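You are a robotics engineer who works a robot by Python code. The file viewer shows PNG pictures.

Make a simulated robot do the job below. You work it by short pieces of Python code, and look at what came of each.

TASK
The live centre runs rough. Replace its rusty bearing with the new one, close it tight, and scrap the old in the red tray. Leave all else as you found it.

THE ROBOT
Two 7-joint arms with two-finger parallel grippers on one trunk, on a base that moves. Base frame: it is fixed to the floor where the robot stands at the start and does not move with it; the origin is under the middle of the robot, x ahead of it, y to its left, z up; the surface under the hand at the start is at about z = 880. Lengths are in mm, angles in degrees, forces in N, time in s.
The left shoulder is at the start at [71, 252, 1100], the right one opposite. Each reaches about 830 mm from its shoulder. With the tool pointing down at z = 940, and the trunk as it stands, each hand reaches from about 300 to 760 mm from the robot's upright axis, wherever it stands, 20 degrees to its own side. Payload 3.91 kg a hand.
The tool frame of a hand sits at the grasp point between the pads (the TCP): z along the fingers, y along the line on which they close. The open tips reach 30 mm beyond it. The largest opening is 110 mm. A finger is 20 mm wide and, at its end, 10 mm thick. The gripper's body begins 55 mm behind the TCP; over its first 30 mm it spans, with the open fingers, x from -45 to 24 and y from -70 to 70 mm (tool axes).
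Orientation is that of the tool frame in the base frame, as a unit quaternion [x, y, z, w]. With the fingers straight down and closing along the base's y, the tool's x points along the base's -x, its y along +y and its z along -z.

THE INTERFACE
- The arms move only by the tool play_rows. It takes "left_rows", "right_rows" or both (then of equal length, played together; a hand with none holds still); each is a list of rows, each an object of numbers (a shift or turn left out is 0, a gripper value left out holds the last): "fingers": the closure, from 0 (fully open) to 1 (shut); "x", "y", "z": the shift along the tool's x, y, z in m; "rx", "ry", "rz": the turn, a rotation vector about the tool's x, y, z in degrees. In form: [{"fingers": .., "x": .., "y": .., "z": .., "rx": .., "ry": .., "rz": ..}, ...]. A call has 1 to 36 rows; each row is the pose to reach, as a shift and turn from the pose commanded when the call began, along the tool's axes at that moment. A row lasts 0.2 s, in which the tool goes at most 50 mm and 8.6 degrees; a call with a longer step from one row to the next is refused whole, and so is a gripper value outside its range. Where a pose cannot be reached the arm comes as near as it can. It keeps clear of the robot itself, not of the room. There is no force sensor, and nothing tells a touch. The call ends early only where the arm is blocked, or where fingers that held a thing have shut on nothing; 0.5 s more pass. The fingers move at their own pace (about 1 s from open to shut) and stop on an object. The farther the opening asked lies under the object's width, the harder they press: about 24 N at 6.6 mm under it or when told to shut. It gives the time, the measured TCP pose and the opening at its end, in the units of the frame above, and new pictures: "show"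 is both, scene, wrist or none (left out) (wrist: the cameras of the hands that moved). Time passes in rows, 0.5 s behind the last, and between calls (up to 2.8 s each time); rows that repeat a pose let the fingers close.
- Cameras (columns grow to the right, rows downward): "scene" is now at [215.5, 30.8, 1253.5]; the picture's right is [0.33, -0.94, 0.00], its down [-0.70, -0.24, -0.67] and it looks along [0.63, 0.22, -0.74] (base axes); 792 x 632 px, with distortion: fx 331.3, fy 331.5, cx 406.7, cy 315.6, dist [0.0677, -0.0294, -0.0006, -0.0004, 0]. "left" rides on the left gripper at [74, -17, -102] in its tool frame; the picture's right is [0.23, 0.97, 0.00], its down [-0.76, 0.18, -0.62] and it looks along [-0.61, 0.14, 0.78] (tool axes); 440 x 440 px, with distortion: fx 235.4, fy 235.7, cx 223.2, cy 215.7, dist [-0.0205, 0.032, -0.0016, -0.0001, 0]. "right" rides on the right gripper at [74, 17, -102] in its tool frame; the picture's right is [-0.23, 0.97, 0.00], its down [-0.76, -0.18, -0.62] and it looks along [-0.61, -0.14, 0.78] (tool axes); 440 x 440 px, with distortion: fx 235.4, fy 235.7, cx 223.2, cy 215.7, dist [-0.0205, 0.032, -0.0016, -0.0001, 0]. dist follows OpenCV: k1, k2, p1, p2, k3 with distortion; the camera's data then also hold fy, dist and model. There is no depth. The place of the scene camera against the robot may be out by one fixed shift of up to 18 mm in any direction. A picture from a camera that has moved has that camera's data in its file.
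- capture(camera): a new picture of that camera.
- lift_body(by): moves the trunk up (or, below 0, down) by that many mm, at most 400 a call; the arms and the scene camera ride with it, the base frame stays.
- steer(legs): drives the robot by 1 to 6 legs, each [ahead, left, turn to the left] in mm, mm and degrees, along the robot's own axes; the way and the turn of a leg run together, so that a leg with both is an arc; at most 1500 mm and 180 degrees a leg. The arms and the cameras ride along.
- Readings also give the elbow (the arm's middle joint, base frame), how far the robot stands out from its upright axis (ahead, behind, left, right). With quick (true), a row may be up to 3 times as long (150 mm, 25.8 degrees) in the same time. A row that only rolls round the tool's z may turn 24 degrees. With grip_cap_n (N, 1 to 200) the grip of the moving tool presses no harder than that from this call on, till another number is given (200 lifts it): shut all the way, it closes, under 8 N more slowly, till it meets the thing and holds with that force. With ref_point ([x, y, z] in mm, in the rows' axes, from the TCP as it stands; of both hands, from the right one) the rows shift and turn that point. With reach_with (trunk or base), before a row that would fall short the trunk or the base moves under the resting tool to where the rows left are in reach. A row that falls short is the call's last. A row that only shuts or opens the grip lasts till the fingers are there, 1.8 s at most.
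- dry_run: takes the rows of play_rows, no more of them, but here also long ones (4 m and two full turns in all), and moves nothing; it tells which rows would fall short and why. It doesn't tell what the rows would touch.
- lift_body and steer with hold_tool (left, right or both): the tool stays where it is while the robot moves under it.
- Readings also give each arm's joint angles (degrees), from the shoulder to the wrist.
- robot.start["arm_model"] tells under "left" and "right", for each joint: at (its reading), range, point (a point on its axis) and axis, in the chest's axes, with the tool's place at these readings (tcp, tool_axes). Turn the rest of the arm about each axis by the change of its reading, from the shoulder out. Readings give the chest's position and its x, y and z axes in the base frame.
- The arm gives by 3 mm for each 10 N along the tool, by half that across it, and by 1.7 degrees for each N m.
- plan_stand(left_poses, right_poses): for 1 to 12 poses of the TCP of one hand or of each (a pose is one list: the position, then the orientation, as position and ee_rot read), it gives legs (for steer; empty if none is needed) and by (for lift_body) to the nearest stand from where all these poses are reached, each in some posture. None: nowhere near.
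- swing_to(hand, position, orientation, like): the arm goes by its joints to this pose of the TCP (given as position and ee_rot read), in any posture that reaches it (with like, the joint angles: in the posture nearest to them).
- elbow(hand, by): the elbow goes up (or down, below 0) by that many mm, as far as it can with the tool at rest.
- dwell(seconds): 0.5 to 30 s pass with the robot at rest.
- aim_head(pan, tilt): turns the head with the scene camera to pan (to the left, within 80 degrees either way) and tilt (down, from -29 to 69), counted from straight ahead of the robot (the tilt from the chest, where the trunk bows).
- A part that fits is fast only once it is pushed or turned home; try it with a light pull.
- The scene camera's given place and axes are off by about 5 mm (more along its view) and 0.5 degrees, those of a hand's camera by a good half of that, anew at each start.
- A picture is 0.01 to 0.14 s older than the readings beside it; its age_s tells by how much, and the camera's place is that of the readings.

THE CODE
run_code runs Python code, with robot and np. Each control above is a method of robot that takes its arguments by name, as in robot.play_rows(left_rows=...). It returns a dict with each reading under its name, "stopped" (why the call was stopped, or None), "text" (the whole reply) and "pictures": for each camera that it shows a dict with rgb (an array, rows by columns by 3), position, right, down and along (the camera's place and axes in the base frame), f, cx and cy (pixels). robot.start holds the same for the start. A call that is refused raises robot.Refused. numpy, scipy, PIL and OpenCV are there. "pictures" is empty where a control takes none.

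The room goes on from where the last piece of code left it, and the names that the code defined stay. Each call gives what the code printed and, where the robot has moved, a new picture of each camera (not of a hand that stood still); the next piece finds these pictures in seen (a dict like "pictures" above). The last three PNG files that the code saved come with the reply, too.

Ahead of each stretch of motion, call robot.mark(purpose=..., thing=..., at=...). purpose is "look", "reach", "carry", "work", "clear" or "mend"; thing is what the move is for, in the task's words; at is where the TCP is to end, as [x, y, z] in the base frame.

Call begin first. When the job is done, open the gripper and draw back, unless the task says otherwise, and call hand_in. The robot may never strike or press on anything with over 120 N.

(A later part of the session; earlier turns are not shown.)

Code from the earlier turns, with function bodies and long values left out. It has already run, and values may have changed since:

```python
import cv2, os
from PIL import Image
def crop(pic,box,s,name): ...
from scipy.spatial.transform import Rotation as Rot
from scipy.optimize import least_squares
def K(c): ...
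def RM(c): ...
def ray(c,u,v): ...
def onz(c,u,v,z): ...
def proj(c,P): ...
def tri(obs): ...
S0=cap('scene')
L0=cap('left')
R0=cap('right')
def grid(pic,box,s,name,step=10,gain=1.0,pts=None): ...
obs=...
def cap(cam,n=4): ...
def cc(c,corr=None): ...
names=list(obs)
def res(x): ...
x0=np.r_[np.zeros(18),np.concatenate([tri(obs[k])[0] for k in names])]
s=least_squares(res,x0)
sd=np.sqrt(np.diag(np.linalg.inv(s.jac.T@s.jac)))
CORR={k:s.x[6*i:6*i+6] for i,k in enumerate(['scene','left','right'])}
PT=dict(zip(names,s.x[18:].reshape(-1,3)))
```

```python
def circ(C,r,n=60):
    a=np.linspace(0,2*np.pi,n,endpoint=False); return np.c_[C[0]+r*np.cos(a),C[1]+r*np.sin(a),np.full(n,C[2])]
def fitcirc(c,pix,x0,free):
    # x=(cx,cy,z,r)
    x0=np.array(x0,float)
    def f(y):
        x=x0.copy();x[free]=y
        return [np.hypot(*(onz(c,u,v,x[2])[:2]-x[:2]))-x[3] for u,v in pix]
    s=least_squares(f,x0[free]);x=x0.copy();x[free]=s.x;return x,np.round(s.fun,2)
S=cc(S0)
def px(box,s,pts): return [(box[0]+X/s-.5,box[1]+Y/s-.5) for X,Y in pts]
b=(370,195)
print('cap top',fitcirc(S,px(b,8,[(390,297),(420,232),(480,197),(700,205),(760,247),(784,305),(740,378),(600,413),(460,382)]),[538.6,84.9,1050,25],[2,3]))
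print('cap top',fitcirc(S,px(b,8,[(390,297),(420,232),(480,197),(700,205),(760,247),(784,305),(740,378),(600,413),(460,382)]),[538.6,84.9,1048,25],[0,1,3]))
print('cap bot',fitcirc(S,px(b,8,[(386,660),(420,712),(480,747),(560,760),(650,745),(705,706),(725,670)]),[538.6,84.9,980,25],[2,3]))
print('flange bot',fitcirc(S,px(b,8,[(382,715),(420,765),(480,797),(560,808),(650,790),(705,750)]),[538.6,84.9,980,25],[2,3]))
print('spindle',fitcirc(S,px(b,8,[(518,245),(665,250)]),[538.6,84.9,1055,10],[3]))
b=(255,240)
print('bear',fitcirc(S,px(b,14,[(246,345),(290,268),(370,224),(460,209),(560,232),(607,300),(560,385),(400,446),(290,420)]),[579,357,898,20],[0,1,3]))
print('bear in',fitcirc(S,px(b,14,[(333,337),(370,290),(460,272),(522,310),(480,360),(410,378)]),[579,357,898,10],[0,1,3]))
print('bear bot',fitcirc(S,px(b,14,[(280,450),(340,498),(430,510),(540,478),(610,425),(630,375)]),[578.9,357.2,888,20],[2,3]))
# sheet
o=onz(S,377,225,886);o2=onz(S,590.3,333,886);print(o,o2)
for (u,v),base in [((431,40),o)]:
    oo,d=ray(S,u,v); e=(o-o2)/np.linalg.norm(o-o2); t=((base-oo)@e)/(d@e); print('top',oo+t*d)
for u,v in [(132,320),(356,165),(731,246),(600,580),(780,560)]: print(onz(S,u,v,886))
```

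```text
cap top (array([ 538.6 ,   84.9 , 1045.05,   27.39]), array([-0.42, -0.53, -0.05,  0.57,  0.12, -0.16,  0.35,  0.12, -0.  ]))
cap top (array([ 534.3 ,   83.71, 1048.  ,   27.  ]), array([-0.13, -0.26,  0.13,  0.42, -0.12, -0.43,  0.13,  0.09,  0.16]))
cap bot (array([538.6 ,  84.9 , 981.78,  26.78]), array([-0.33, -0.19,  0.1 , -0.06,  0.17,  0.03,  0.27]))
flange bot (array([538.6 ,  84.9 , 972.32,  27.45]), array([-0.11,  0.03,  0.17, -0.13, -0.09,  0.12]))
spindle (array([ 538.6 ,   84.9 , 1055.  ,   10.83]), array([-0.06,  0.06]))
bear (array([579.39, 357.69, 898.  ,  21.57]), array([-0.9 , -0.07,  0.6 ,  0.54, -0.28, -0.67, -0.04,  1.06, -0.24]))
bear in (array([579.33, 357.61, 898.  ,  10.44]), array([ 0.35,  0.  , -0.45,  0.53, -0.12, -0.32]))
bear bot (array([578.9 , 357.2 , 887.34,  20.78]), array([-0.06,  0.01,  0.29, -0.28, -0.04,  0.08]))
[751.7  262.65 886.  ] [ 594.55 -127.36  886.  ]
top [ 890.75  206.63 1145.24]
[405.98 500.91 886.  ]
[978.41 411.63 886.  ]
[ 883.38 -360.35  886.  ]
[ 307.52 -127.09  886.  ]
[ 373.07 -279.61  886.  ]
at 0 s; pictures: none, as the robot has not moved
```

```python
RD=Rot.from_quat([0,1,0,0])
def RY(yaw): return Rot.from_euler('z',yaw,degrees=True)*RD
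st=robot.start
CMD={h:dict(p=np.array(st[h+'_position'],float),R=Rot.from_quat(st[h+'_ee_rot']),yaw=0.,f=0.) for h in ['left','right']}
def fo(mm): return float(np.clip(1-mm/110,0,1))
def mkrows(h,seq):
    c=CMD[h];rows=[];prev=np.zeros(3)
    for p,yaw,f in seq:
        d=c['R'].inv().apply(np.array(p)-c['p'])/1000
        rv=(c['R'].inv()*RY(yaw)).as_rotvec(degrees=True)
        n=np.linalg.norm(rv)
        if n>1e-6:
            cands=[rv,rv*(1-360/n),rv*(1+360/n)]
            rv=min(cands,key=lambda r:np.linalg.norm(r-np.array([0,0,-(yaw-c['yaw'])])))
        r=dict(x=d[0],y=d[1],z=d[2],rx=rv[0],ry=rv[1],rz=rv[2])
        if f is not None: r['fingers']=f
        rows.append({k:float(v) for k,v in r.items()})
    return rows
def ease(n,a=0.25):
    t=np.linspace(0,1,1001);v=np.minimum(1,np.minimum(t,1-t)/a+0.05);s=np.cumsum(v);s=(s-s[0])/(s[-1]-s[0])
    return np.interp(np.arange(1,n+1)/n,t,s)
def curve(h,pts,yaw=None,f=None,v=35,w=8.3,rad=40,n=None,a=0.25,start=None,yawspan=(0,1)):
    c=CMD[h]; p0,y0,f0=(c['p'],c['yaw'],c['f']) if start is None else start
    P=[np.array(p0,float)]+[np.array(q,float) for q in pts]; Q=[P[0]]
    for i in range(1,len(P)-1):
        a1=P[i-1]-P[i];b1=P[i+1]-P[i];r=min(rad,np.linalg.norm(a1)*(.5 if i>1 else 1),np.linalg.norm(b1)*(.5 if i<len(P)-2 else 1))
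        A=P[i]+a1/np.linalg.norm(a1)*r;B=P[i]+b1/np.linalg.norm(b1)*r
        Q+=[(1-t)**2*A+2*t*(1-t)*P[i]+t*t*B for t in np.linspace(0,1,15)]
    Q=np.array(Q+[P[-1]]);L=np.r_[0,np.cumsum(np.linalg.norm(np.diff(Q,axis=0),axis=1)+1e-9)]
    yaw=y0 if yaw is None else yaw
    def ys(s): return y0+(yaw-y0)*np.clip((s-yawspan[0])/(yawspan[1]-yawspan[0]),0,1)
    if n is None:
        n=1
        while True:
            s=np.r_[0,ease(n,a)]
            if np.diff(s).max()*L[-1]<=v and np.abs(np.diff(ys(s))).max()<=w: break
            n+=1
    return [(np.array([np.interp(s*L[-1],L,Q[:,k]) for k in range(3)]),float(ys(s)),f) for s in ease(n,a)]
LOG=[]
def yawof(q):
    x=Rot.from_quat(q).apply([1,0,0]); return np.degrees(np.arctan2(-x[1],-x[0]))
def show(r,h):
    p=np.array(r[h+'_position']);q=r[h+'_ee_rot']
    print(h,'t',r['clock'],'pos',p,'err',p-CMD[h]['p'],'yaw %.2f (cmd %.1f)'%(yawof(q),CMD[h]['yaw']),'tilt',np.degrees(Rot.from_quat(q).apply([0,0,1])[:2]),'open',r[h+'_opening'],'\n   J',r[h+'_joint angles'],'elbow',r[h+'_elbow'],'stopped',r['stopped'])
def play(left=None,right=None,**kw):
    a={}
    for h,s in (('left',left),('right',right)):
        if s: a[h+'_rows']=mkrows(h,s)
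    r=robot.play_rows(**a,**kw)
    for h,s in (('left',left),('right',right)):
        if s:
            fs=[q[2] for q in s if q[2] is not None]
            CMD[h]=dict(p=np.array(s[-1][0],float),R=RY(s[-1][1]),yaw=s[-1][1],f=fs[-1] if fs else CMD[h]['f'])
            show(r,h)
    if r['stopped']: print(r['text'])
    LOG.append((r,{k:dict(v) for k,v in CMD.items()}));return r
def dry(h,s): print(robot.dry_run(**{h+'_rows':mkrows(h,s)})['text'])
AX=np.array([538.6,84.9])
def at(z,xy=None): 
    xy=AX if xy is None else xy
    return np.array([xy[0],xy[1],z],float)
for yw in [-230,-245,-260,-275]:
    s=curve('right',[at(1160),at(1115)],yaw=yw,n=20)
    print(yw);dry('right',s+[(at(1035),yw,None),(at(1035),yw+160,None),(at(1035),yw+320,None),(at(1150),yw+320,None)])
r=robot.capture(camera='left');print(r.keys(),r['pictures']['left']['position'],L0['position'],st['left_position'],st['right_ee_rot'])
```

```text
-230
right hand would fall short: row 16, 17, 18, 19, 20, 21, 23, 24 (row 16: the arm would meet the robot's body; short by 16.0 mm and 14.0 degrees; the last pose is in reach with the trunk moved by 50.0 mm; with reach_with the robot looks for a place from which the rows are in reach)
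-245
right hand would fall short: row 16, 17, 18, 19, 20, 23, 24 (row 16: the arm would meet the robot's body; short by 17.0 mm and 15.0 degrees; the last pose is in reach with the trunk moved by 50.0 mm; with reach_with the robot looks for a place from which the rows are in reach)
-260
right hand would fall short: row 16, 17, 18, 19, 20, 24 (row 16: the arm would meet the robot's body; short by 12.0 mm and 11.0 degrees; the last pose is in reach with the trunk moved by 50.0 mm; with reach_with the robot looks for a place from which the rows are in reach)
-275
right hand would fall short: row 16, 17, 18, 19, 20, 24 (row 16: the arm would meet the robot's body; short by 19.0 mm and 19.0 degrees; the last pose is in reach with the trunk moved by 50.0 mm; with reach_with the robot looks for a place from which the rows are in reach)
dict_keys(['stopped', 'text', 'taken', 'pictures']) [ 269.4  245.6 1316.5] [ 269.4  245.6 1316.5] [343.5, 263.7, 1212.2] [0.001, 1.0, 0.0, 0.001]
at 0 s; pictures: scene
```

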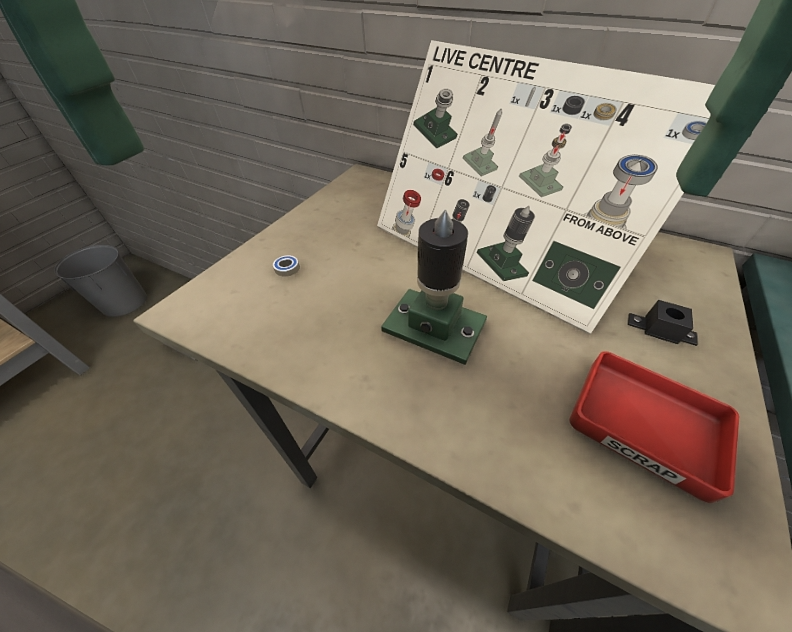

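```python
for yw in [0,-90,-180]:
    s=curve('right',[at(1160),at(1115)],yaw=yw,n=20)
    print(yw);dry('right',s+[(at(1035),yw,None)])
print('left')
for yw in [0,-20,-40,-60,-80]:
    s=curve('left',[at(1160),at(1115)],yaw=yw,n=10)
    print(yw);dry('left',s+[(at(1035),yw+k,None) for k in range(0,361,20)])
def pose(p,yaw): return list(map(float,p))+list(map(float,RY(yaw).as_quat()))
print(robot.plan_stand(right_poses=[pose(at(1035),-240),pose(at(1035),-90),pose(at(1035),60),pose(at(1150),60),pose(at(1150),-200)],
   left_poses=[pose(at(1035),0),pose(at(1130),0),pose([579,357,916],0),pose([480,-180,925],-45)])['text'])
```

```text
0
right hand would fall short: row 16, 17, 18, 19, 20 (row 16: the arm would meet the robot's body; short by 18.0 mm and 0.0 degrees; another posture of the arm reaches the last pose; with reach_with the robot looks for a place from which the rows are in reach)
-90
right hand would fall short: row 16, 17, 18, 19, 20 (row 16: the arm would meet the robot's body; short by 16.0 mm and 5.0 degrees; another posture of the arm reaches the last pose; with reach_with the robot looks for a place from which the rows are in reach)
-180
right hand would fall short: row 16, 17, 18, 19, 20 (row 16: the arm would meet the robot's body; short by 14.0 mm and 8.0 degrees; another posture of the arm reaches the last pose; with reach_with the robot looks for a place from which the rows are in reach)
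left
0
left hand would fall short: row 6, 7, 8, 9, 10, 11, 12, 13, 14, 15, 16, 17, 18, 19, 20, 21, 22, 23, 24, 25, 26, 27, 28, 29 (row 6: joint 2 at its end (1 is at the shoulder); short by 31.0 mm and 0.0 degrees; another posture of the arm reaches the last pose; with reach_with the robot looks for a place from which the rows are in reach)
-20
left hand would fall short: row 6, 7, 8, 9, 10, 11, 12, 13, 14, 15, 16, 17, 18, 19, 20, 21, 22, 23, 24, 25, 26, 27, 28, 29 (row 6: joint 2 at its end (1 is at the shoulder); short by 32.0 mm and 2.0 degrees; another posture of the arm reaches the last pose; with reach_with the robot looks for a place from which the rows are in reach)
-40
left hand would fall short: row 6, 7, 8, 9, 10, 11, 12, 13, 14, 15, 16, 17, 18, 19, 20, 21, 22, 23, 24, 25, 26, 27, 28, 29 (row 6: joint 2 at its end (1 is at the shoulder); short by 32.0 mm and 4.0 degrees; another posture of the arm reaches the last pose; with reach_with the robot looks for a place from which the rows are in reach)
-60
left hand would fall short: row 6, 7, 8, 9, 10, 11, 12, 13, 14, 15, 16, 17, 18, 19, 20, 21, 22, 23, 24, 25, 26, 27, 28, 29 (row 6: joint 2 at its end (1 is at the shoulder); short by 31.0 mm and 6.0 degrees; another posture of the arm reaches the last pose; with reach_with the robot looks for a place from which the rows are in reach)
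-80
left hand would fall short: row 6, 7, 8, 9, 10, 11, 12, 13, 14, 15, 16, 17, 18, 19, 20, 21, 22, 23, 24, 25, 26, 27, 28, 29 (row 6: joint 2 at its end (1 is at the shoulder); short by 30.0 mm and 8.0 degrees; another posture of the arm reaches the last pose; with reach_with the robot looks for a place from which the rows are in reach)
legs: [[150.0, 0.0, 0.0]]
by: 100.0
at 0 s; pictures: scene
```

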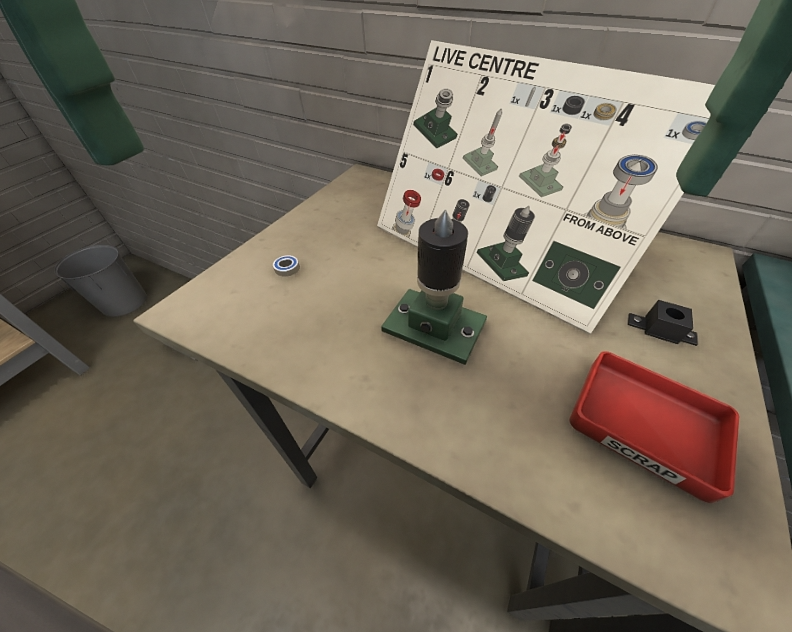

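```python
AM=st['arm_model']
def chest(r): return np.array(r['chest position'],float),np.array(r['chest axes'],float).T
def fk(h,q,ch):
    m=AM[h];Rr=np.eye(3);t=np.zeros(3);pts=[]
    for i in range(7):
        p=np.array(m['point'][i]);a=np.array(m['axis'][i]);a=a/np.linalg.norm(a)
        pts.append(Rr@p+t)
        Ri=cv2.Rodrigues(a*np.radians(q[i]-m['at'][i]))[0]
        t=t+Rr@(p-Ri@p);Rr=Rr@Ri
    P=Rr@np.array(m['tcp'])+t;T=Rr@np.array(m['tool_axes']).T
    return ch[0]+ch[1]@P,ch[1]@T,np.array([ch[0]+ch[1]@p for p in pts])
CH=chest(st)
for h in AM: print(fk(h,st[h+'_joint angles'],CH))
def ik(h,p,yaw,ch,q0,ez=None):
    lo,hi=np.array(AM[h]['range']).T;Rt=RY(yaw).as_matrix()
    lo=lo.copy();hi=hi.copy();lo[6]=-700;hi[6]=700
    def f(q):
        P,T,pts=fk(h,q,ch);r=list(P-p)+list(200*cv2.Rodrigues(Rt.T@T)[0].ravel())
        r+=list(0.002*(q-q0))
        if ez is not None: r.append(0.05*(pts[3][2]-ez))
        return r
    s=least_squares(f,np.clip(q0,lo+.01,hi-.01),bounds=(lo,hi));return s.x,np.linalg.norm(s.fun[:6]),fk(h,s.x,ch)[2][3]
for dz in [0,100,150]:
  ch=(CH[0]+[0,0,dz],CH[1])
  for h,q0 in [('right',[140,20,-70,80,-60,100,-90]),('left',[140,30,-70,80,-60,100,-90])]:
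    for p in [at(1035),at(1150)]+([np.array([480,-170,930]),np.array([579,357,916])] if h=='left' else []):
        print(dz,h,p,*ik(h,p,0,ch,np.array(q0,float)))
```

```text
(array([ 342.66,  262.1 , 1212.67]), array([[-1.,  0.,  0.],
       [ 0.,  1., -0.],
       [-0., -0., -1.]]), array([[  71.26,  180.6 , 1100.28],
       [  71.26,  250.6 , 1100.28],
       [  83.64,  324.14, 1166.74],
       [ 134.71,  480.12, 1334.72],
       [ 209.35,  420.29, 1372.36],
       [ 342.53,  262.24, 1402.7 ],
       [ 342.56,  262.2 , 1347.66]]))
(array([ 416.67, -116.81, 1205.14]), array([[-1., -0., -0.],
       [-0.,  1., -0.],
       [ 0., -0., -1.]]), array([[  71.26, -183.4 , 1100.28],
       [  71.26, -253.4 , 1100.28],
       [ 150.18, -298.74, 1141.28],
       [ 341.69, -378.98, 1251.  ],
       [ 382.28, -302.49, 1306.36],
       [ 416.73, -116.58, 1395.13],
       [ 416.72, -116.67, 1340.08]]))
0 right [ 538.6   84.9 1035. ] [ 132.08   -7.57  -85.36   57.41  -81.21   99.03 -113.83] 2.2559568294029306e-05 [ 389.13 -179.92 1172.25]
0 right [ 538.6   84.9 1150. ] [ 146.84  -14.59  -89.81   37.93  -68.04  106.19 -124.28] 1.7398480289153455e-05 [ 351.18 -140.55 1243.56]
0 left [ 538.6   84.9 1035. ] [ 129.04   21.48  -81.8    85.41  -82.12  102.17 -114.61] 1.5015382956633802e-05 [ 386.93  344.83 1156.34]
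0 left [ 538.6   84.9 1150. ] [ 143.92   17.22  -85.02   72.86  -70.68  107.85 -120.28] 2.5592111964983178e-05 [ 368.26  320.59 1236.51]
0 left [ 480 -170  930] [ 124.09  -17.56  -92.32   58.96  -84.58   89.04 -103.62] 4.1676075133168545e-05 [ 378.72  121.59 1122.44]
0 left [579 357 916] [ 121.17   51.54  -91.18   83.17  -89.11   90.04 -148.39] 2.949001928830664e-05 [ 301.69  492.57 1105.41]
100 right [ 538.6   84.9 1035. ] [ 122.96   -5.75  -90.31   62.88  -86.87   90.9  -111.35] 3.363377284545996e-05 [ 398.81 -190.18 1218.53]
100 right [ 538.6   84.9 1150. ] [ 133.8    -8.08  -85.26   55.87  -79.88   99.96 -114.59] 3.9357321669145756e-05 [ 386.17 -177.04 1281.63]
100 left [ 538.6   84.9 1035. ] [ 119.81   23.16  -85.88   89.67  -89.96   94.16 -113.49] 2.7099962561536563e-05 [ 389.02  354.   1202.82]
100 left [ 538.6   84.9 1150. ] [ 130.53   21.05  -81.38   84.26  -80.99  103.31 -114.98] 1.3446787282205307e-05 [ 386.    342.47 1264.82]
100 left [ 480 -170  930] [ 111.87  -18.25  -94.99   56.66  -94.89   83.82 -104.5 ] 5.7585340846607176e-05 [ 374.73  117.97 1155.73]
100 left [579 357 916] [ 111.77   50.08  -93.99   80.57  -93.45   79.21 -149.01] 4.169109190545256e-05 [ 305.23  486.64 1165.41]
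150 right [ 538.6   84.9 1035. ] [ 117.21   -5.76  -90.9    62.86  -91.96   88.27 -111.33] 4.436985933485496e-05 [ 398.97 -190.15 1235.26]
150 right [ 538.6   84.9 1150. ] [ 128.79   -6.62  -86.92   60.21  -83.18   96.19 -112.56] 0.002198531028972234 [ 394.02 -185.29 1303.29]
150 left [ 538.6   84.9 1035. ] [ 115.58   23.25  -88.51   89.67  -93.82   89.83 -113.63] 0.0004275014486871843 [ 388.12  354.4  1228.02]
150 left [ 538.6   84.9 1150. ] [ 125.69   22.29  -83.01   87.56  -84.83   99.45 -113.98] 1.891127208627782e-05 [ 388.4   349.31 1287.01]
150 left [ 480 -170  930] [ 105.3   -19.43  -95.42   52.45 -100.56   81.35 -106.69] 0.002282111711003365 [ 364.88  111.71 1171.73]
150 left [579 357 916] [ 106.35   48.15  -94.04   77.    -95.75   74.39 -150.05] 4.7642994705928515e-05 [ 308.49  478.55 1191.66]
at 0 s; pictures: none, as the robot has not moved
```

```python
Rcap=[pose(at(1035),-240),pose(at(1035),-90),pose(at(1035),60),pose(at(1150),60),pose(at(1150),-200)]
Lsp=[pose(at(1035),0),pose(at(1130),0),pose([579,357,916],0)]
print(robot.plan_stand(right_poses=Rcap)['text'])
print(robot.plan_stand(right_poses=Rcap,left_poses=Lsp)['text'])
for p in [[480,-180],[475,-160],[465,-145],[460,-135]]:
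    print(p,robot.plan_stand(left_poses=[pose(p+[920],-45),pose(p+[990],-45)])['text'])
    print(p,robot.plan_stand(right_poses=Rcap,left_poses=Lsp+[pose(p+[920],-45),pose(p+[990],-45)])['text'])
```

```text
legs: [[75.0, 75.0, 0.0]]
by: 100.0
legs: [[75.0, 75.0, 0.0]]
by: 100.0
[480, -180] legs: [[0.0, -150.0, 0.0]]
by: 0.0
[480, -180] legs: [[150.0, 0.0, 0.0]]
by: 100.0
[475, -160] legs: [[0.0, -150.0, 0.0]]
by: 0.0
[475, -160] legs: [[150.0, 0.0, 0.0]]
by: 100.0
[465, -145] legs: [[0.0, 0.0, -15.0]]
by: 0.0
[465, -145] legs: [[150.0, 0.0, 0.0]]
by: 100.0
[460, -135] legs: [[0.0, 0.0, -15.0]]
by: 0.0
[460, -135] legs: [[150.0, 0.0, 0.0]]
by: 100.0
at 0 s; pictures: scene
```

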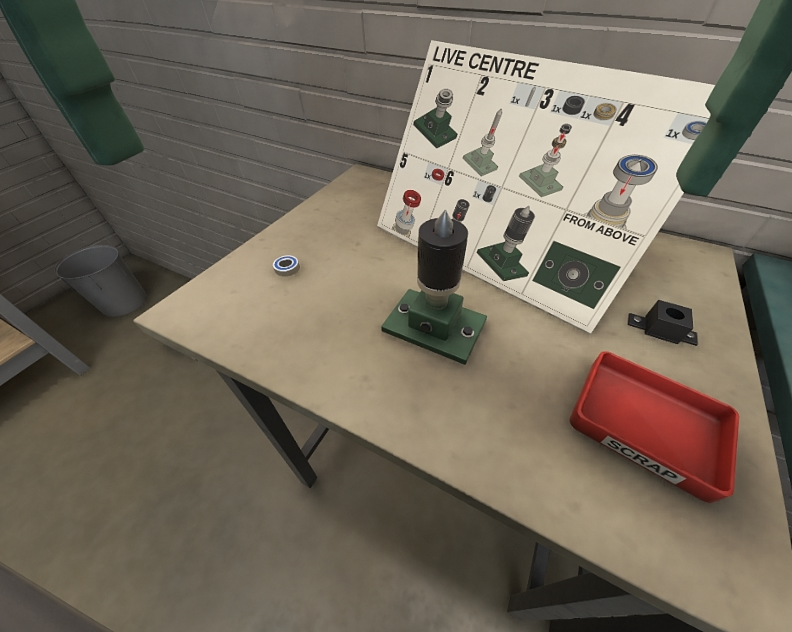

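```python
Lall=[pose(at(1035),-40),pose(at(1035),120),pose(at(1035),270),pose(at(1150),0),pose([579,357,916],0),pose([500,230,916],0)]
print('L only, no tray',robot.plan_stand(left_poses=Lall)['text'])
for z in [1045,1080,1110,1130]:
    print(z,robot.plan_stand(right_poses=[pose(at(1045),30),pose(at(z),30),pose([480,-180,920],0)])['text'])
print(robot.plan_stand(left_poses=Lall,right_poses=[pose(at(1045),30),pose(at(1110),30),pose([480,-180,920],0)])['text'])
for p in [[480,-180],[475,-160],[465,-145]]:
    print(p,robot.plan_stand(left_poses=Lall+[pose(p+[920],-45),pose(p+[990],-45)])['text'])
s=curve('right',[[470,-30,1110],at(1110),at(1045)],yaw=0,n=20,rad=5);dry('right',s);print([np.round(q[0]) for q in s])
for via in [[400,300,1100],[343,264,1050],[400,200,1050],[450,350,1100],[400,400,1050],[380,150,1115]]:
    s=curve('left',[via,at(1115),at(1035)],yaw=0,n=20,rad=25);print(via);dry('left',s)
```

```text
L only, no tray legs: [[75.0, 0.0, 0.0]]
by: 0.0
1045 legs: [[75.0, 75.0, 0.0]]
by: 0.0
1080 legs: [[75.0, 75.0, 0.0]]
by: 0.0
1110 legs: [[75.0, 75.0, 0.0]]
by: 0.0
1130 legs: [[75.0, 75.0, 0.0]]
by: 0.0
legs: [[75.0, 75.0, 0.0]]
by: 0.0
[480, -180] legs: [[75.0, -75.0, 0.0]]
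by: 100.0
[475, -160] legs: [[0.0, 0.0, -15.0]]
by: 0.0
[465, -145] legs: [[0.0, 0.0, -15.0]]
by: 0.0
right hand would fall short: row 15 (row 15: the arm would meet the robot's body; short by 5.0 mm and 0.0 degrees; another posture of the arm reaches the last pose; with reach_with the robot looks for a place from which the rows are in reach)
[array([ 419., -113., 1203.]), array([ 422., -108., 1197.]), array([ 426., -101., 1189.]), array([ 432.,  -91., 1178.]), array([ 440.,  -78., 1164.]), array([ 448.,  -65., 1149.]), array([ 457.,  -52., 1134.]), array([ 465.,  -38., 1119.]), array([ 474.,  -23., 1110.]), array([ 485.,   -4., 1110.]), array([ 497.,   14., 1110.]), array([ 508.,   33., 1110.]), array([ 519.,   51., 1110.]), array([ 530.,   70., 1110.]), array([ 539.,   85., 1104.]), array([ 539.,   85., 1084.]), array([ 539.,   85., 1068.]), array([ 539.,   85., 1056.]), array([ 539.,   85., 1048.]), array([ 539.,   85., 1045.])]
[400, 300, 1100]
left hand would fall short: row 13, 14, 15, 16, 17, 18, 19, 20 (row 13: joint 2 at its end (1 is at the shoulder); short by 16.0 mm and 0.0 degrees; another posture of the arm reaches the last pose; with reach_with the robot looks for a place from which the rows are in reach)
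[343, 264, 1050]
left hand would fall short: row 13, 14, 15, 16, 17, 18, 19, 20 (row 13: joint 2 at its end (1 is at the shoulder); short by 3.0 mm and 0.0 degrees; another posture of the arm reaches the last pose; with reach_with the robot looks for a place from which the rows are in reach)
[400, 200, 1050]
left hand would fall short: row 13, 14, 15, 16, 17, 18, 19, 20 (row 13: joint 2 at its end (1 is at the shoulder); short by 21.0 mm and 0.0 degrees; another posture of the arm reaches the last pose; with reach_with the robot looks for a place from which the rows are in reach)
[450, 350, 1100]
left hand would fall short: row 14, 15, 16, 17, 18, 19, 20 (row 14: joint 2 at its end (1 is at the shoulder); short by 31.0 mm and 0.0 degrees; another posture of the arm reaches the last pose; with reach_with the robot looks for a place from which the rows are in reach)
[400, 400, 1050]
left hand would fall short: row 15, 16, 17, 18, 19, 20 (row 15: joint 2 at its end (1 is at the shoulder); short by 40.0 mm and 0.0 degrees; another posture of the arm reaches the last pose; with reach_with the robot looks for a place from which the rows are in reach)
[380, 150, 1115]
left hand would fall short: row 11, 12, 13, 14, 15, 16, 17, 18, 19, 20 (row 11: joint 2 at its end (1 is at the shoulder); short by 9.0 mm and 1.0 degrees; another posture of the arm reaches the last pose; with reach_with the robot looks for a place from which the rows are in reach)
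at 0 s; pictures: scene
```

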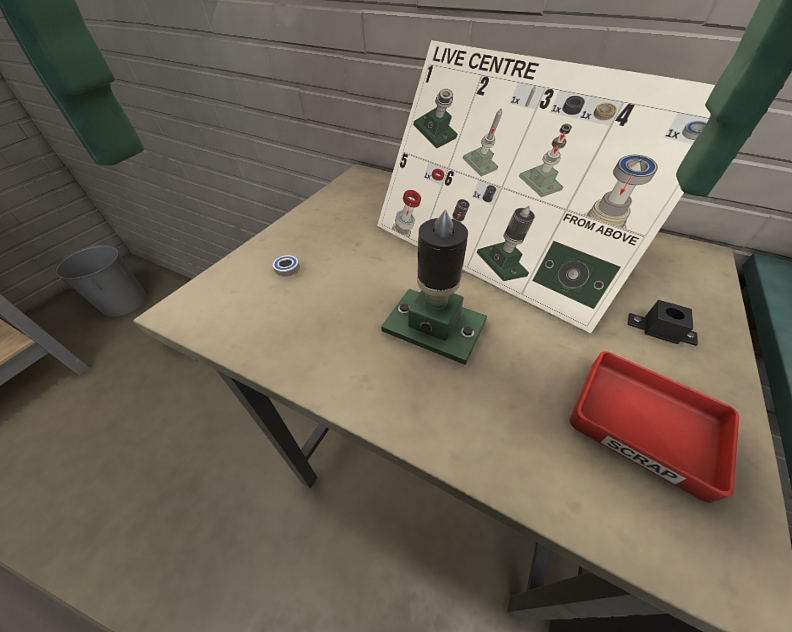

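```python
S=cc(S0)
for u,v in [(310,486),(512,612)]: print(onz(S,u,v,0))
for u,v in [(92,48),(104,53)]: print(onz(cc(L0),u,v,0))
print(onz(cc(L0),255,84,0))
print(proj(S,[[300,0,0],[300,0,300],[300,200,0]]))
grid(S0,(0,330,792,632),2,'a.png',step=50,gain=1.8)
for dz in [0,100]:
  ch=(CH[0]+[75,75,dz],CH[1])
  for h,q0 in [('right',[140,20,-70,80,-60,100,-90]),('left',[140,30,-70,80,-60,100,-90])]:
    for p in [at(1035),at(1150)]+([np.array([579,357,916])] if h=='left' else [np.array([480,-180,920]),np.array([430,-20,940])]):
        print(dz,h,p,*ik(h,p,0,ch,np.array(q0,float)))
```

```text
[442.25 448.41   0.  ]
[ 345.67 -245.62    0.  ]
[ 481.4  -311.99    0.  ]
[ 487.3  -261.61    0.  ]
[445.9  452.75   0.  ]
[[422.35 593.99]
 [426.69 584.92]
 [358.41 565.16]]
0 right [ 538.6   84.9 1035. ] [129.14  10.44 -79.94  91.84 -80.21 101.31 -96.82] 1.3189279796230876e-05 [ 473.54 -209.65 1159.72]
0 right [ 538.6   84.9 1150. ] [ 147.95    8.18  -85.47   79.77  -63.46  102.57 -104.31] 2.2875859260931265e-06 [ 439.14 -196.12 1260.05]
0 right [ 480 -180  920] [ 116.41   60.34  -84.24  128.3   -89.52   93.27 -112.11] 2.3382948745816394e-05 [ 336.73 -452.78 1092.21]
0 right [430 -20 940] [117.02  31.25 -81.29 129.88 -87.11  97.09 -81.38] 1.3546101896695443e-05 [ 445.98 -325.69 1090.56]
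0 left [ 538.6   84.9 1035. ] [131.93  14.63 -83.37  95.02 -77.27  98.48 -97.98] 2.0109291398658106e-05 [ 467.65  380.82 1173.26]
0 left [ 538.6   84.9 1150. ] [ 147.42   11.89  -84.79   83.12  -63.78  103.24 -104.42] 3.7125951446464826e-06 [ 438.86  364.92 1256.83]
0 left [579 357 916] [ 121.05   54.41  -90.7   105.91  -89.17   90.14 -128.51] 1.5353486892522035e-05 [ 364.31  578.79 1104.91]
100 right [ 538.6   84.9 1035. ] [118.44  11.65 -84.29  96.02 -90.71  95.55 -95.73] 2.53061940428037e-05 [ 478.16 -216.33 1195.66]
100 right [ 538.6   84.9 1150. ] [130.95  10.19 -79.62  90.72 -78.57 102.01 -97.25] 1.1580184734569545e-05 [ 471.59 -208.19 1270.24]
100 right [ 480 -180  920] [ 107.58   59.34  -93.47  125.8  -103.27   82.42 -112.47] 1.5662448457087692e-05 [ 336.96 -449.35 1157.32]
100 right [430 -20 940] [ 108.2    31.82  -92.4   128.59 -102.96   89.52  -82.97] 0.0012561378765412643 [ 438.51 -328.37 1139.3 ]
100 left [ 538.6   84.9 1035. ] [119.87  15.58 -85.95  99.18 -89.22  94.02 -96.37] 2.6447263000417068e-05 [ 474.89  386.14 1203.16]
100 left [ 538.6   84.9 1150. ] [134.02  14.41 -83.44  93.92 -75.34  98.92 -98.55] 5.6602386846806044e-05 [ 464.99  379.57 1284.94]
100 left [579 357 916] [ 111.08   53.1   -94.77  103.45  -97.88   79.88 -128.74] 2.310928526846058e-05 [ 367.08  573.8  1164.12]
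at 0 s; pictures: a.png
```

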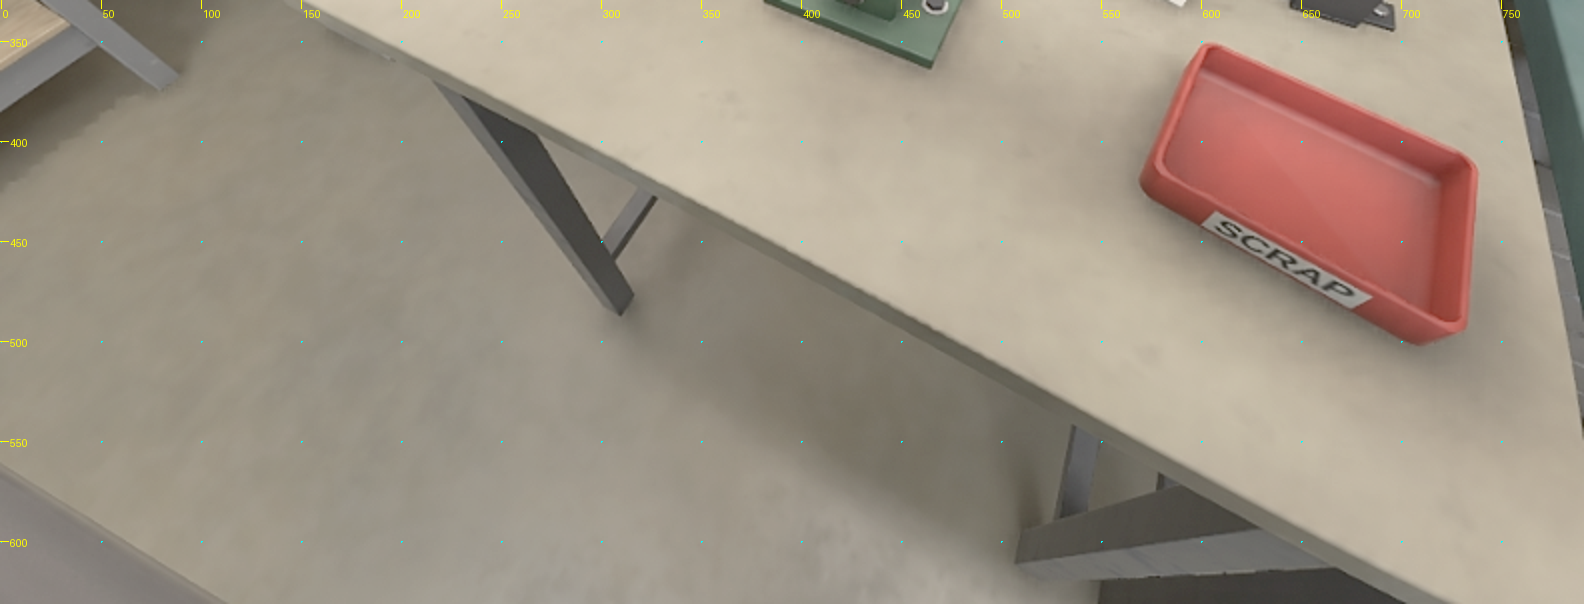

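```python
robot.mark(purpose='reach',thing='cap of the live centre',at=[478,-35,1205])
r=robot.steer(legs=[[60,80,0]]);print(r['text']);LAST=r
def sync(r,hs=('left','right')):
    for h in hs:
        y=yawof(r[h+'_ee_rot']); y+=360*round((CMD[h]['yaw']-y)/360)
        CMD[h].update(p=np.array(r[h+'_position'],float),R=Rot.from_quat(r[h+'_ee_rot']),yaw=y)
sync(r)
S1=cap('scene');L1=cap('left');R1=cap('right')
def camintool(r,h,c): 
    R_=Rot.from_quat(r[h+'_ee_rot']); return R_.inv().apply(c['position']-np.array(r[h+'_position']))
print(camintool(st,'left',L0),camintool(r,'left',L1),camintool(st,'right',R0),camintool(r,'right',R1))
for yw in [-240,-255,-265]:
    s=curve('right',[at(1160),at(1115)],yaw=yw,n=15)
    print(yw);dry('right',s+[(at(1035),yw,None),(at(1035),yw+160,None),(at(1035),yw+320,None),(at(1150),yw+320,None)])
```

```text
clock: 1.7
left_position: [402.2, 342.5, 1212.8]
left_ee_rot: [-0.001, 1.0, 0.0, 0.0]
left_opening: 110.0
left_joint angles: [19.2, 132.6, 49.5, 112.4, -38.0, 98.3, -130.2]
left_elbow: [194.8, 558.3, 1334.9]
right_position: [475.7, -35.6, 1205.6]
right_ee_rot: [0.001, 1.0, 0.0, 0.001]
right_opening: 110.1
right_joint angles: [147.2, 27.1, -72.4, 95.7, -59.8, 115.2, -100.5]
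right_elbow: [402.1, -298.1, 1253.7]
trunk travel left (down, up): [-365.0, 150.0]
robot x, y, heading: [58.5, 77.9, -0.2]
stands out: [463.0, 302.0, 561.0, 450.0]
chest position: [112.8, 78.4, 1110.4]
chest axes: [[0.868, 0.001, -0.4966], [-0.0014, 1.0, -0.0004], [0.4966, 0.0011, 0.868]]
head pan, tilt: [19.3, 47.9]
[  74.1  -18.1 -104.3] [  73.93  -16.25 -103.1 ] [  75.82   14.35 -102.85] [  74.93   16.05 -102.25]
-240
right hand would fall short: row 18, 19 (row 18: joint 7 at its end (1 is at the shoulder); short by 0.0 mm and 7.0 degrees; another posture of the arm reaches the last pose; with reach_with the robot looks for a place from which the rows are in reach)
-255
every row is in reach
-265
every row is in reach
at 2 s; pictures: scene, right, left
```

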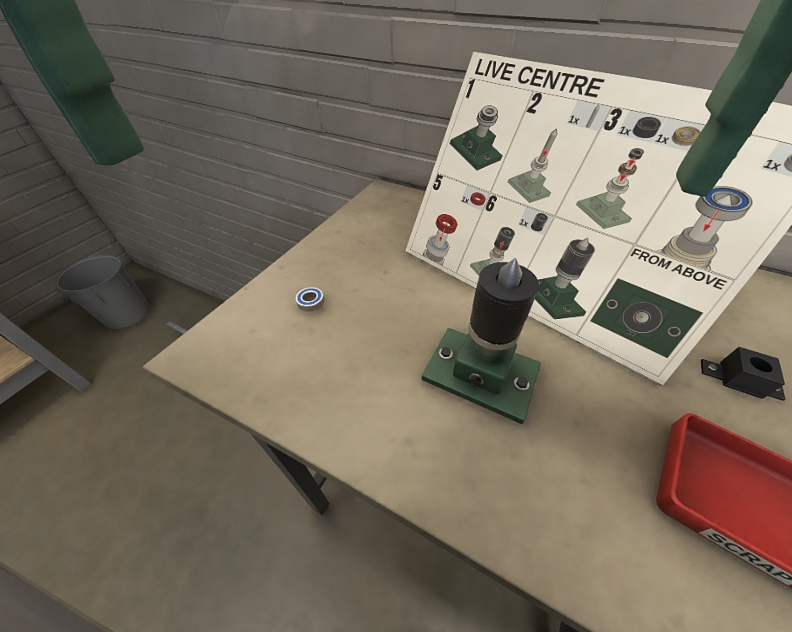

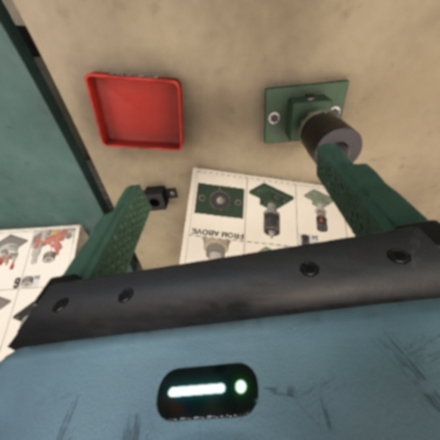

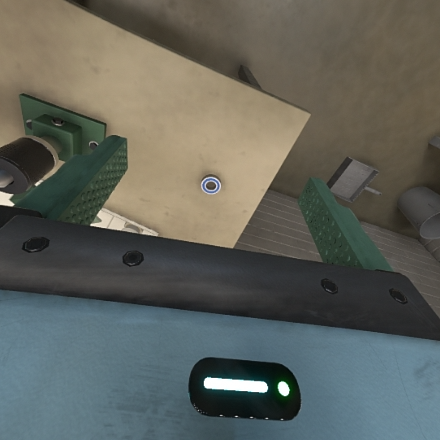

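```python
print(L1['position']-L0['position'],R1['position']-R0['position'],S1['position']-S0['position'])
robot.mark(purpose='reach',thing='cap of the live centre',at=list(at(1035)))
s=curve('right',[at(1165),at(1112)],yaw=-258,f=fo(90),a=0.12,w=8.5);print(len(s))
r=play(right=s)
R2=cap('right');S2=cap('scene');L2=cap('left');print(camintool(r,'right',R2))
grid(R2,(130,70,330,270),6,'a.png',pts=proj(cc(R2),np.r_[[at(1071.7)],circ(at(1045),27.3)]),gain=1.3)
```

```text
[58.9 80.5 -0.6] [59.  80.8  0.2] [59.6 79.2 -0.1]
35
right t 9.0 pos [ 538.6   85.6 1110.4] err [ 0.   0.7 -1.6] yaw 102.25 (cmd -258.0) tilt [0.07 0.09] open 89.8 
   J [157.0, 8.4, -105.3, 82.2, -52.4, 87.4, 145.9] elbow [401.2, -193.9, 1298.0] stopped None
[  74.89   19.1  -102.02]
at 9 s; pictures: scene, right, a.png
```

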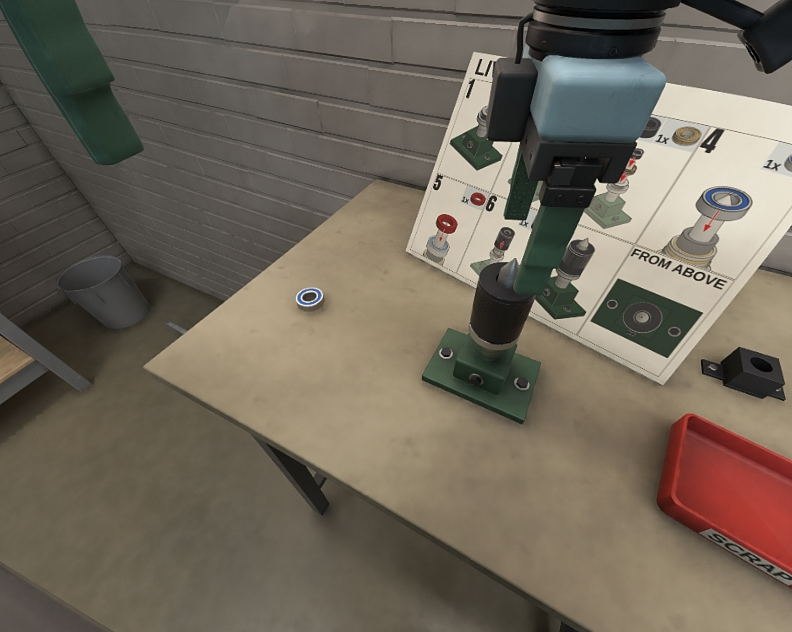

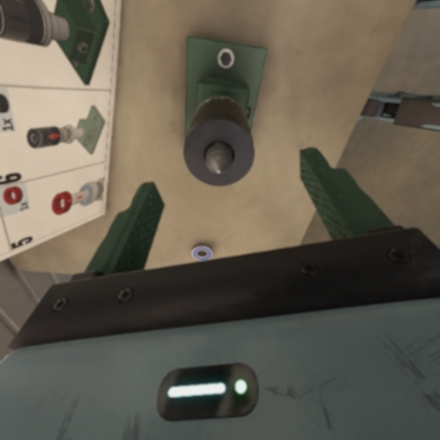

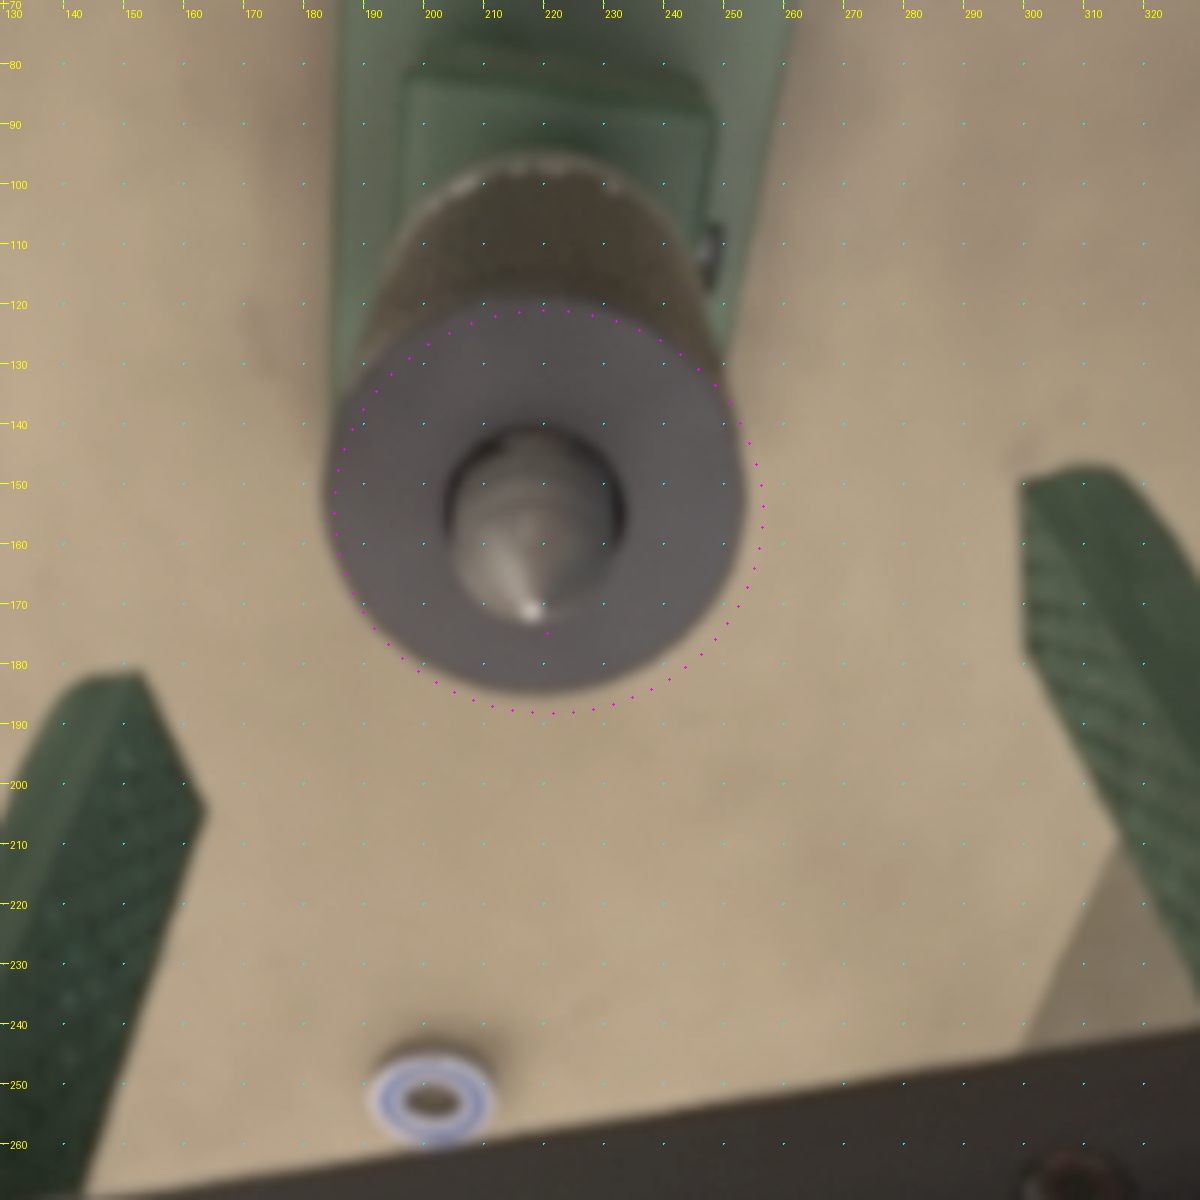

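```python
def multi(items,name):
    ims=[]
    for it in items:
        grid(it[0],it[1],it[2],'/tmp/_t.png',**(it[3] if len(it)>3 else {})); ims.append(Image.open('/tmp/_t.png').copy())
    W=sum(i.width for i in ims);Hh=max(i.height for i in ims);o=Image.new('RGB',(W,Hh));x=0
    for i in ims:o.paste(i,(x,0));x+=i.width
    o.save(name)
allp=np.array(list(PT.values()))
grid(S1,(410,245,560,430),7,'a.png',gain=1.3)
multi([(L1,(0,80,120,210),7,dict(gain=1.3)),(R1,(255,70,375,200),7,dict(gain=1.3))],'b.png')
multi([(R2,(175,25,280,80),8,dict(gain=1.3)),(R1,(120,175,165,230),10,dict(gain=1.3)),(R0,(305,130,350,185),10,dict(gain=1.3))],'c.png')
```

```text
at 9 s; pictures: b.png, _t.png, c.png
```

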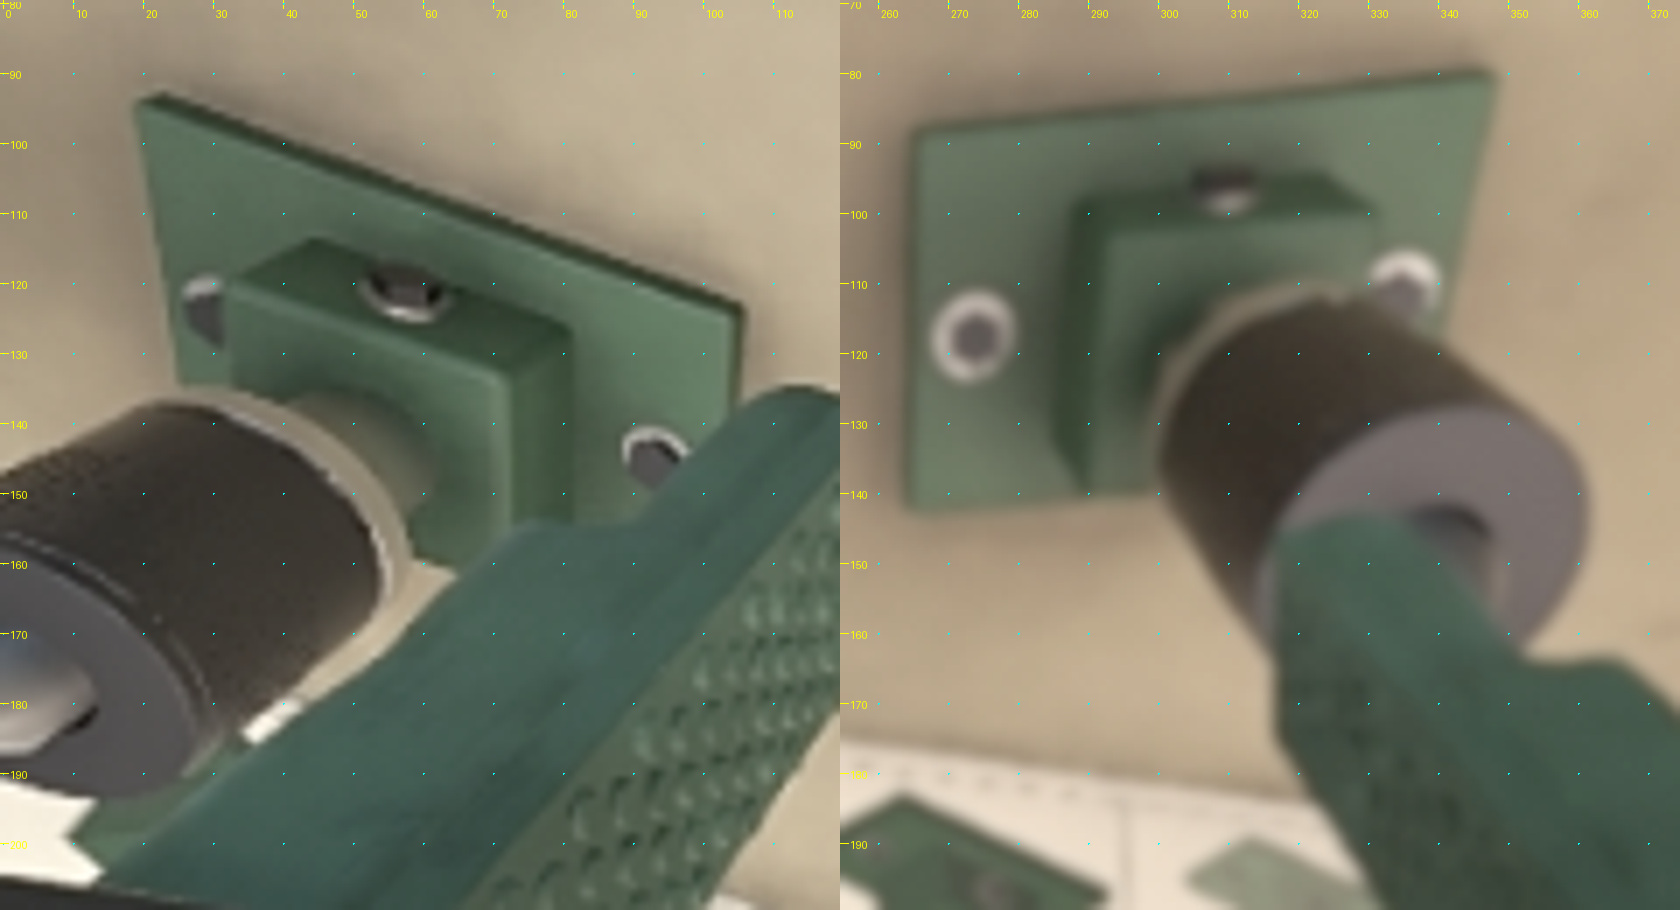

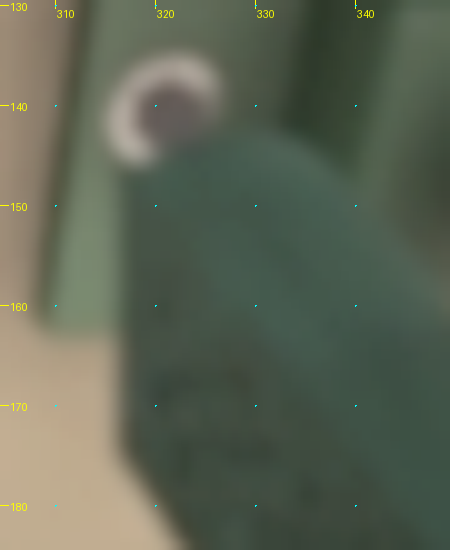

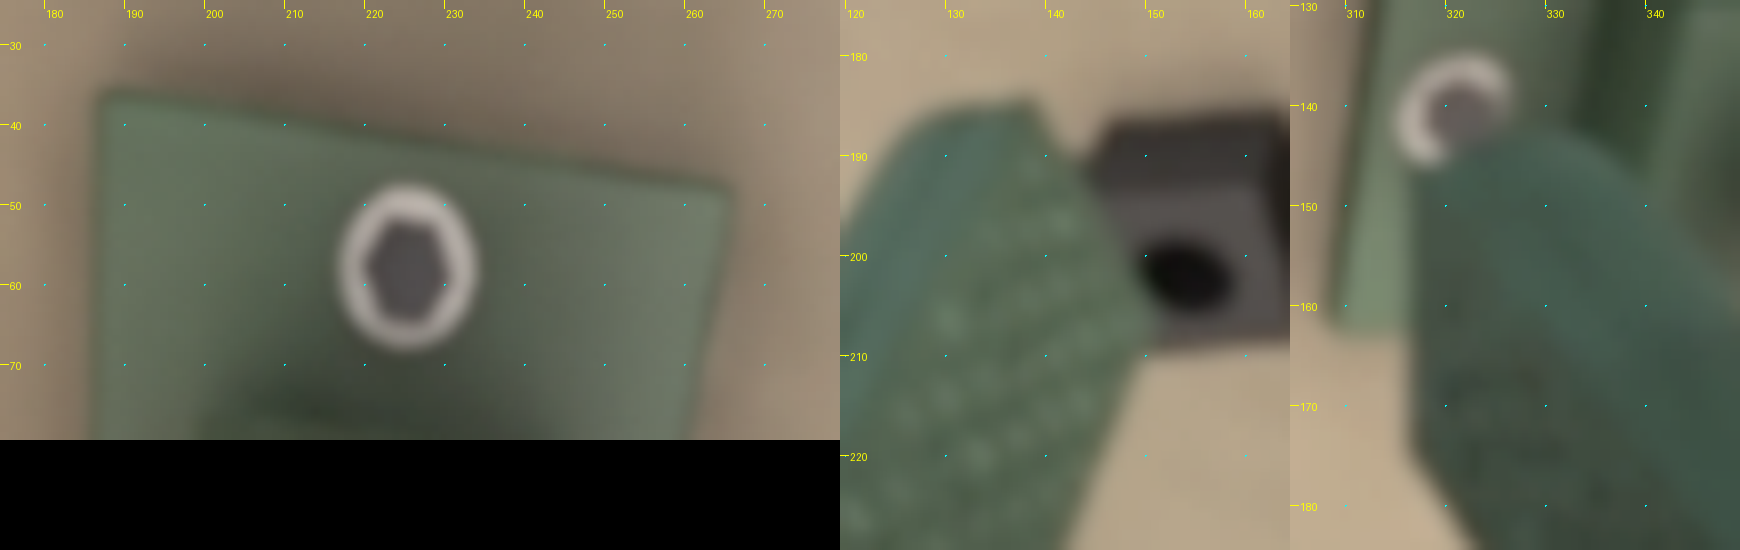

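```python
def multi(items,name):
    ims=[]
    for it in items:
        grid(it[0],it[1],it[2],'/tmp/_t.bmp',**(it[3] if len(it)>3 else {})); ims.append(Image.open('/tmp/_t.bmp').copy())
    W=sum(i.width for i in ims);Hh=max(i.height for i in ims);o=Image.new('RGB',(W,Hh));x=0
    for i in ims:o.paste(i,(x,0));x+=i.width
    o.save(name)
grid(S1,(410,245,560,430),7,'a.png',gain=1.3)
multi([(L1,(195,170,230,200),14),(S1,(290,280,330,315),14),(S1,(135,355,165,380),14)],'b.png')
multi([(L0,(100,125,140,180),12,dict(gain=1.5)),(L1,(100,125,140,180),12,dict(gain=1.5)),(L1,(290,170,330,225),12,dict(gain=1.5))],'c.png')
```

```text
at 9 s; pictures: a.png, b.png, c.png
```

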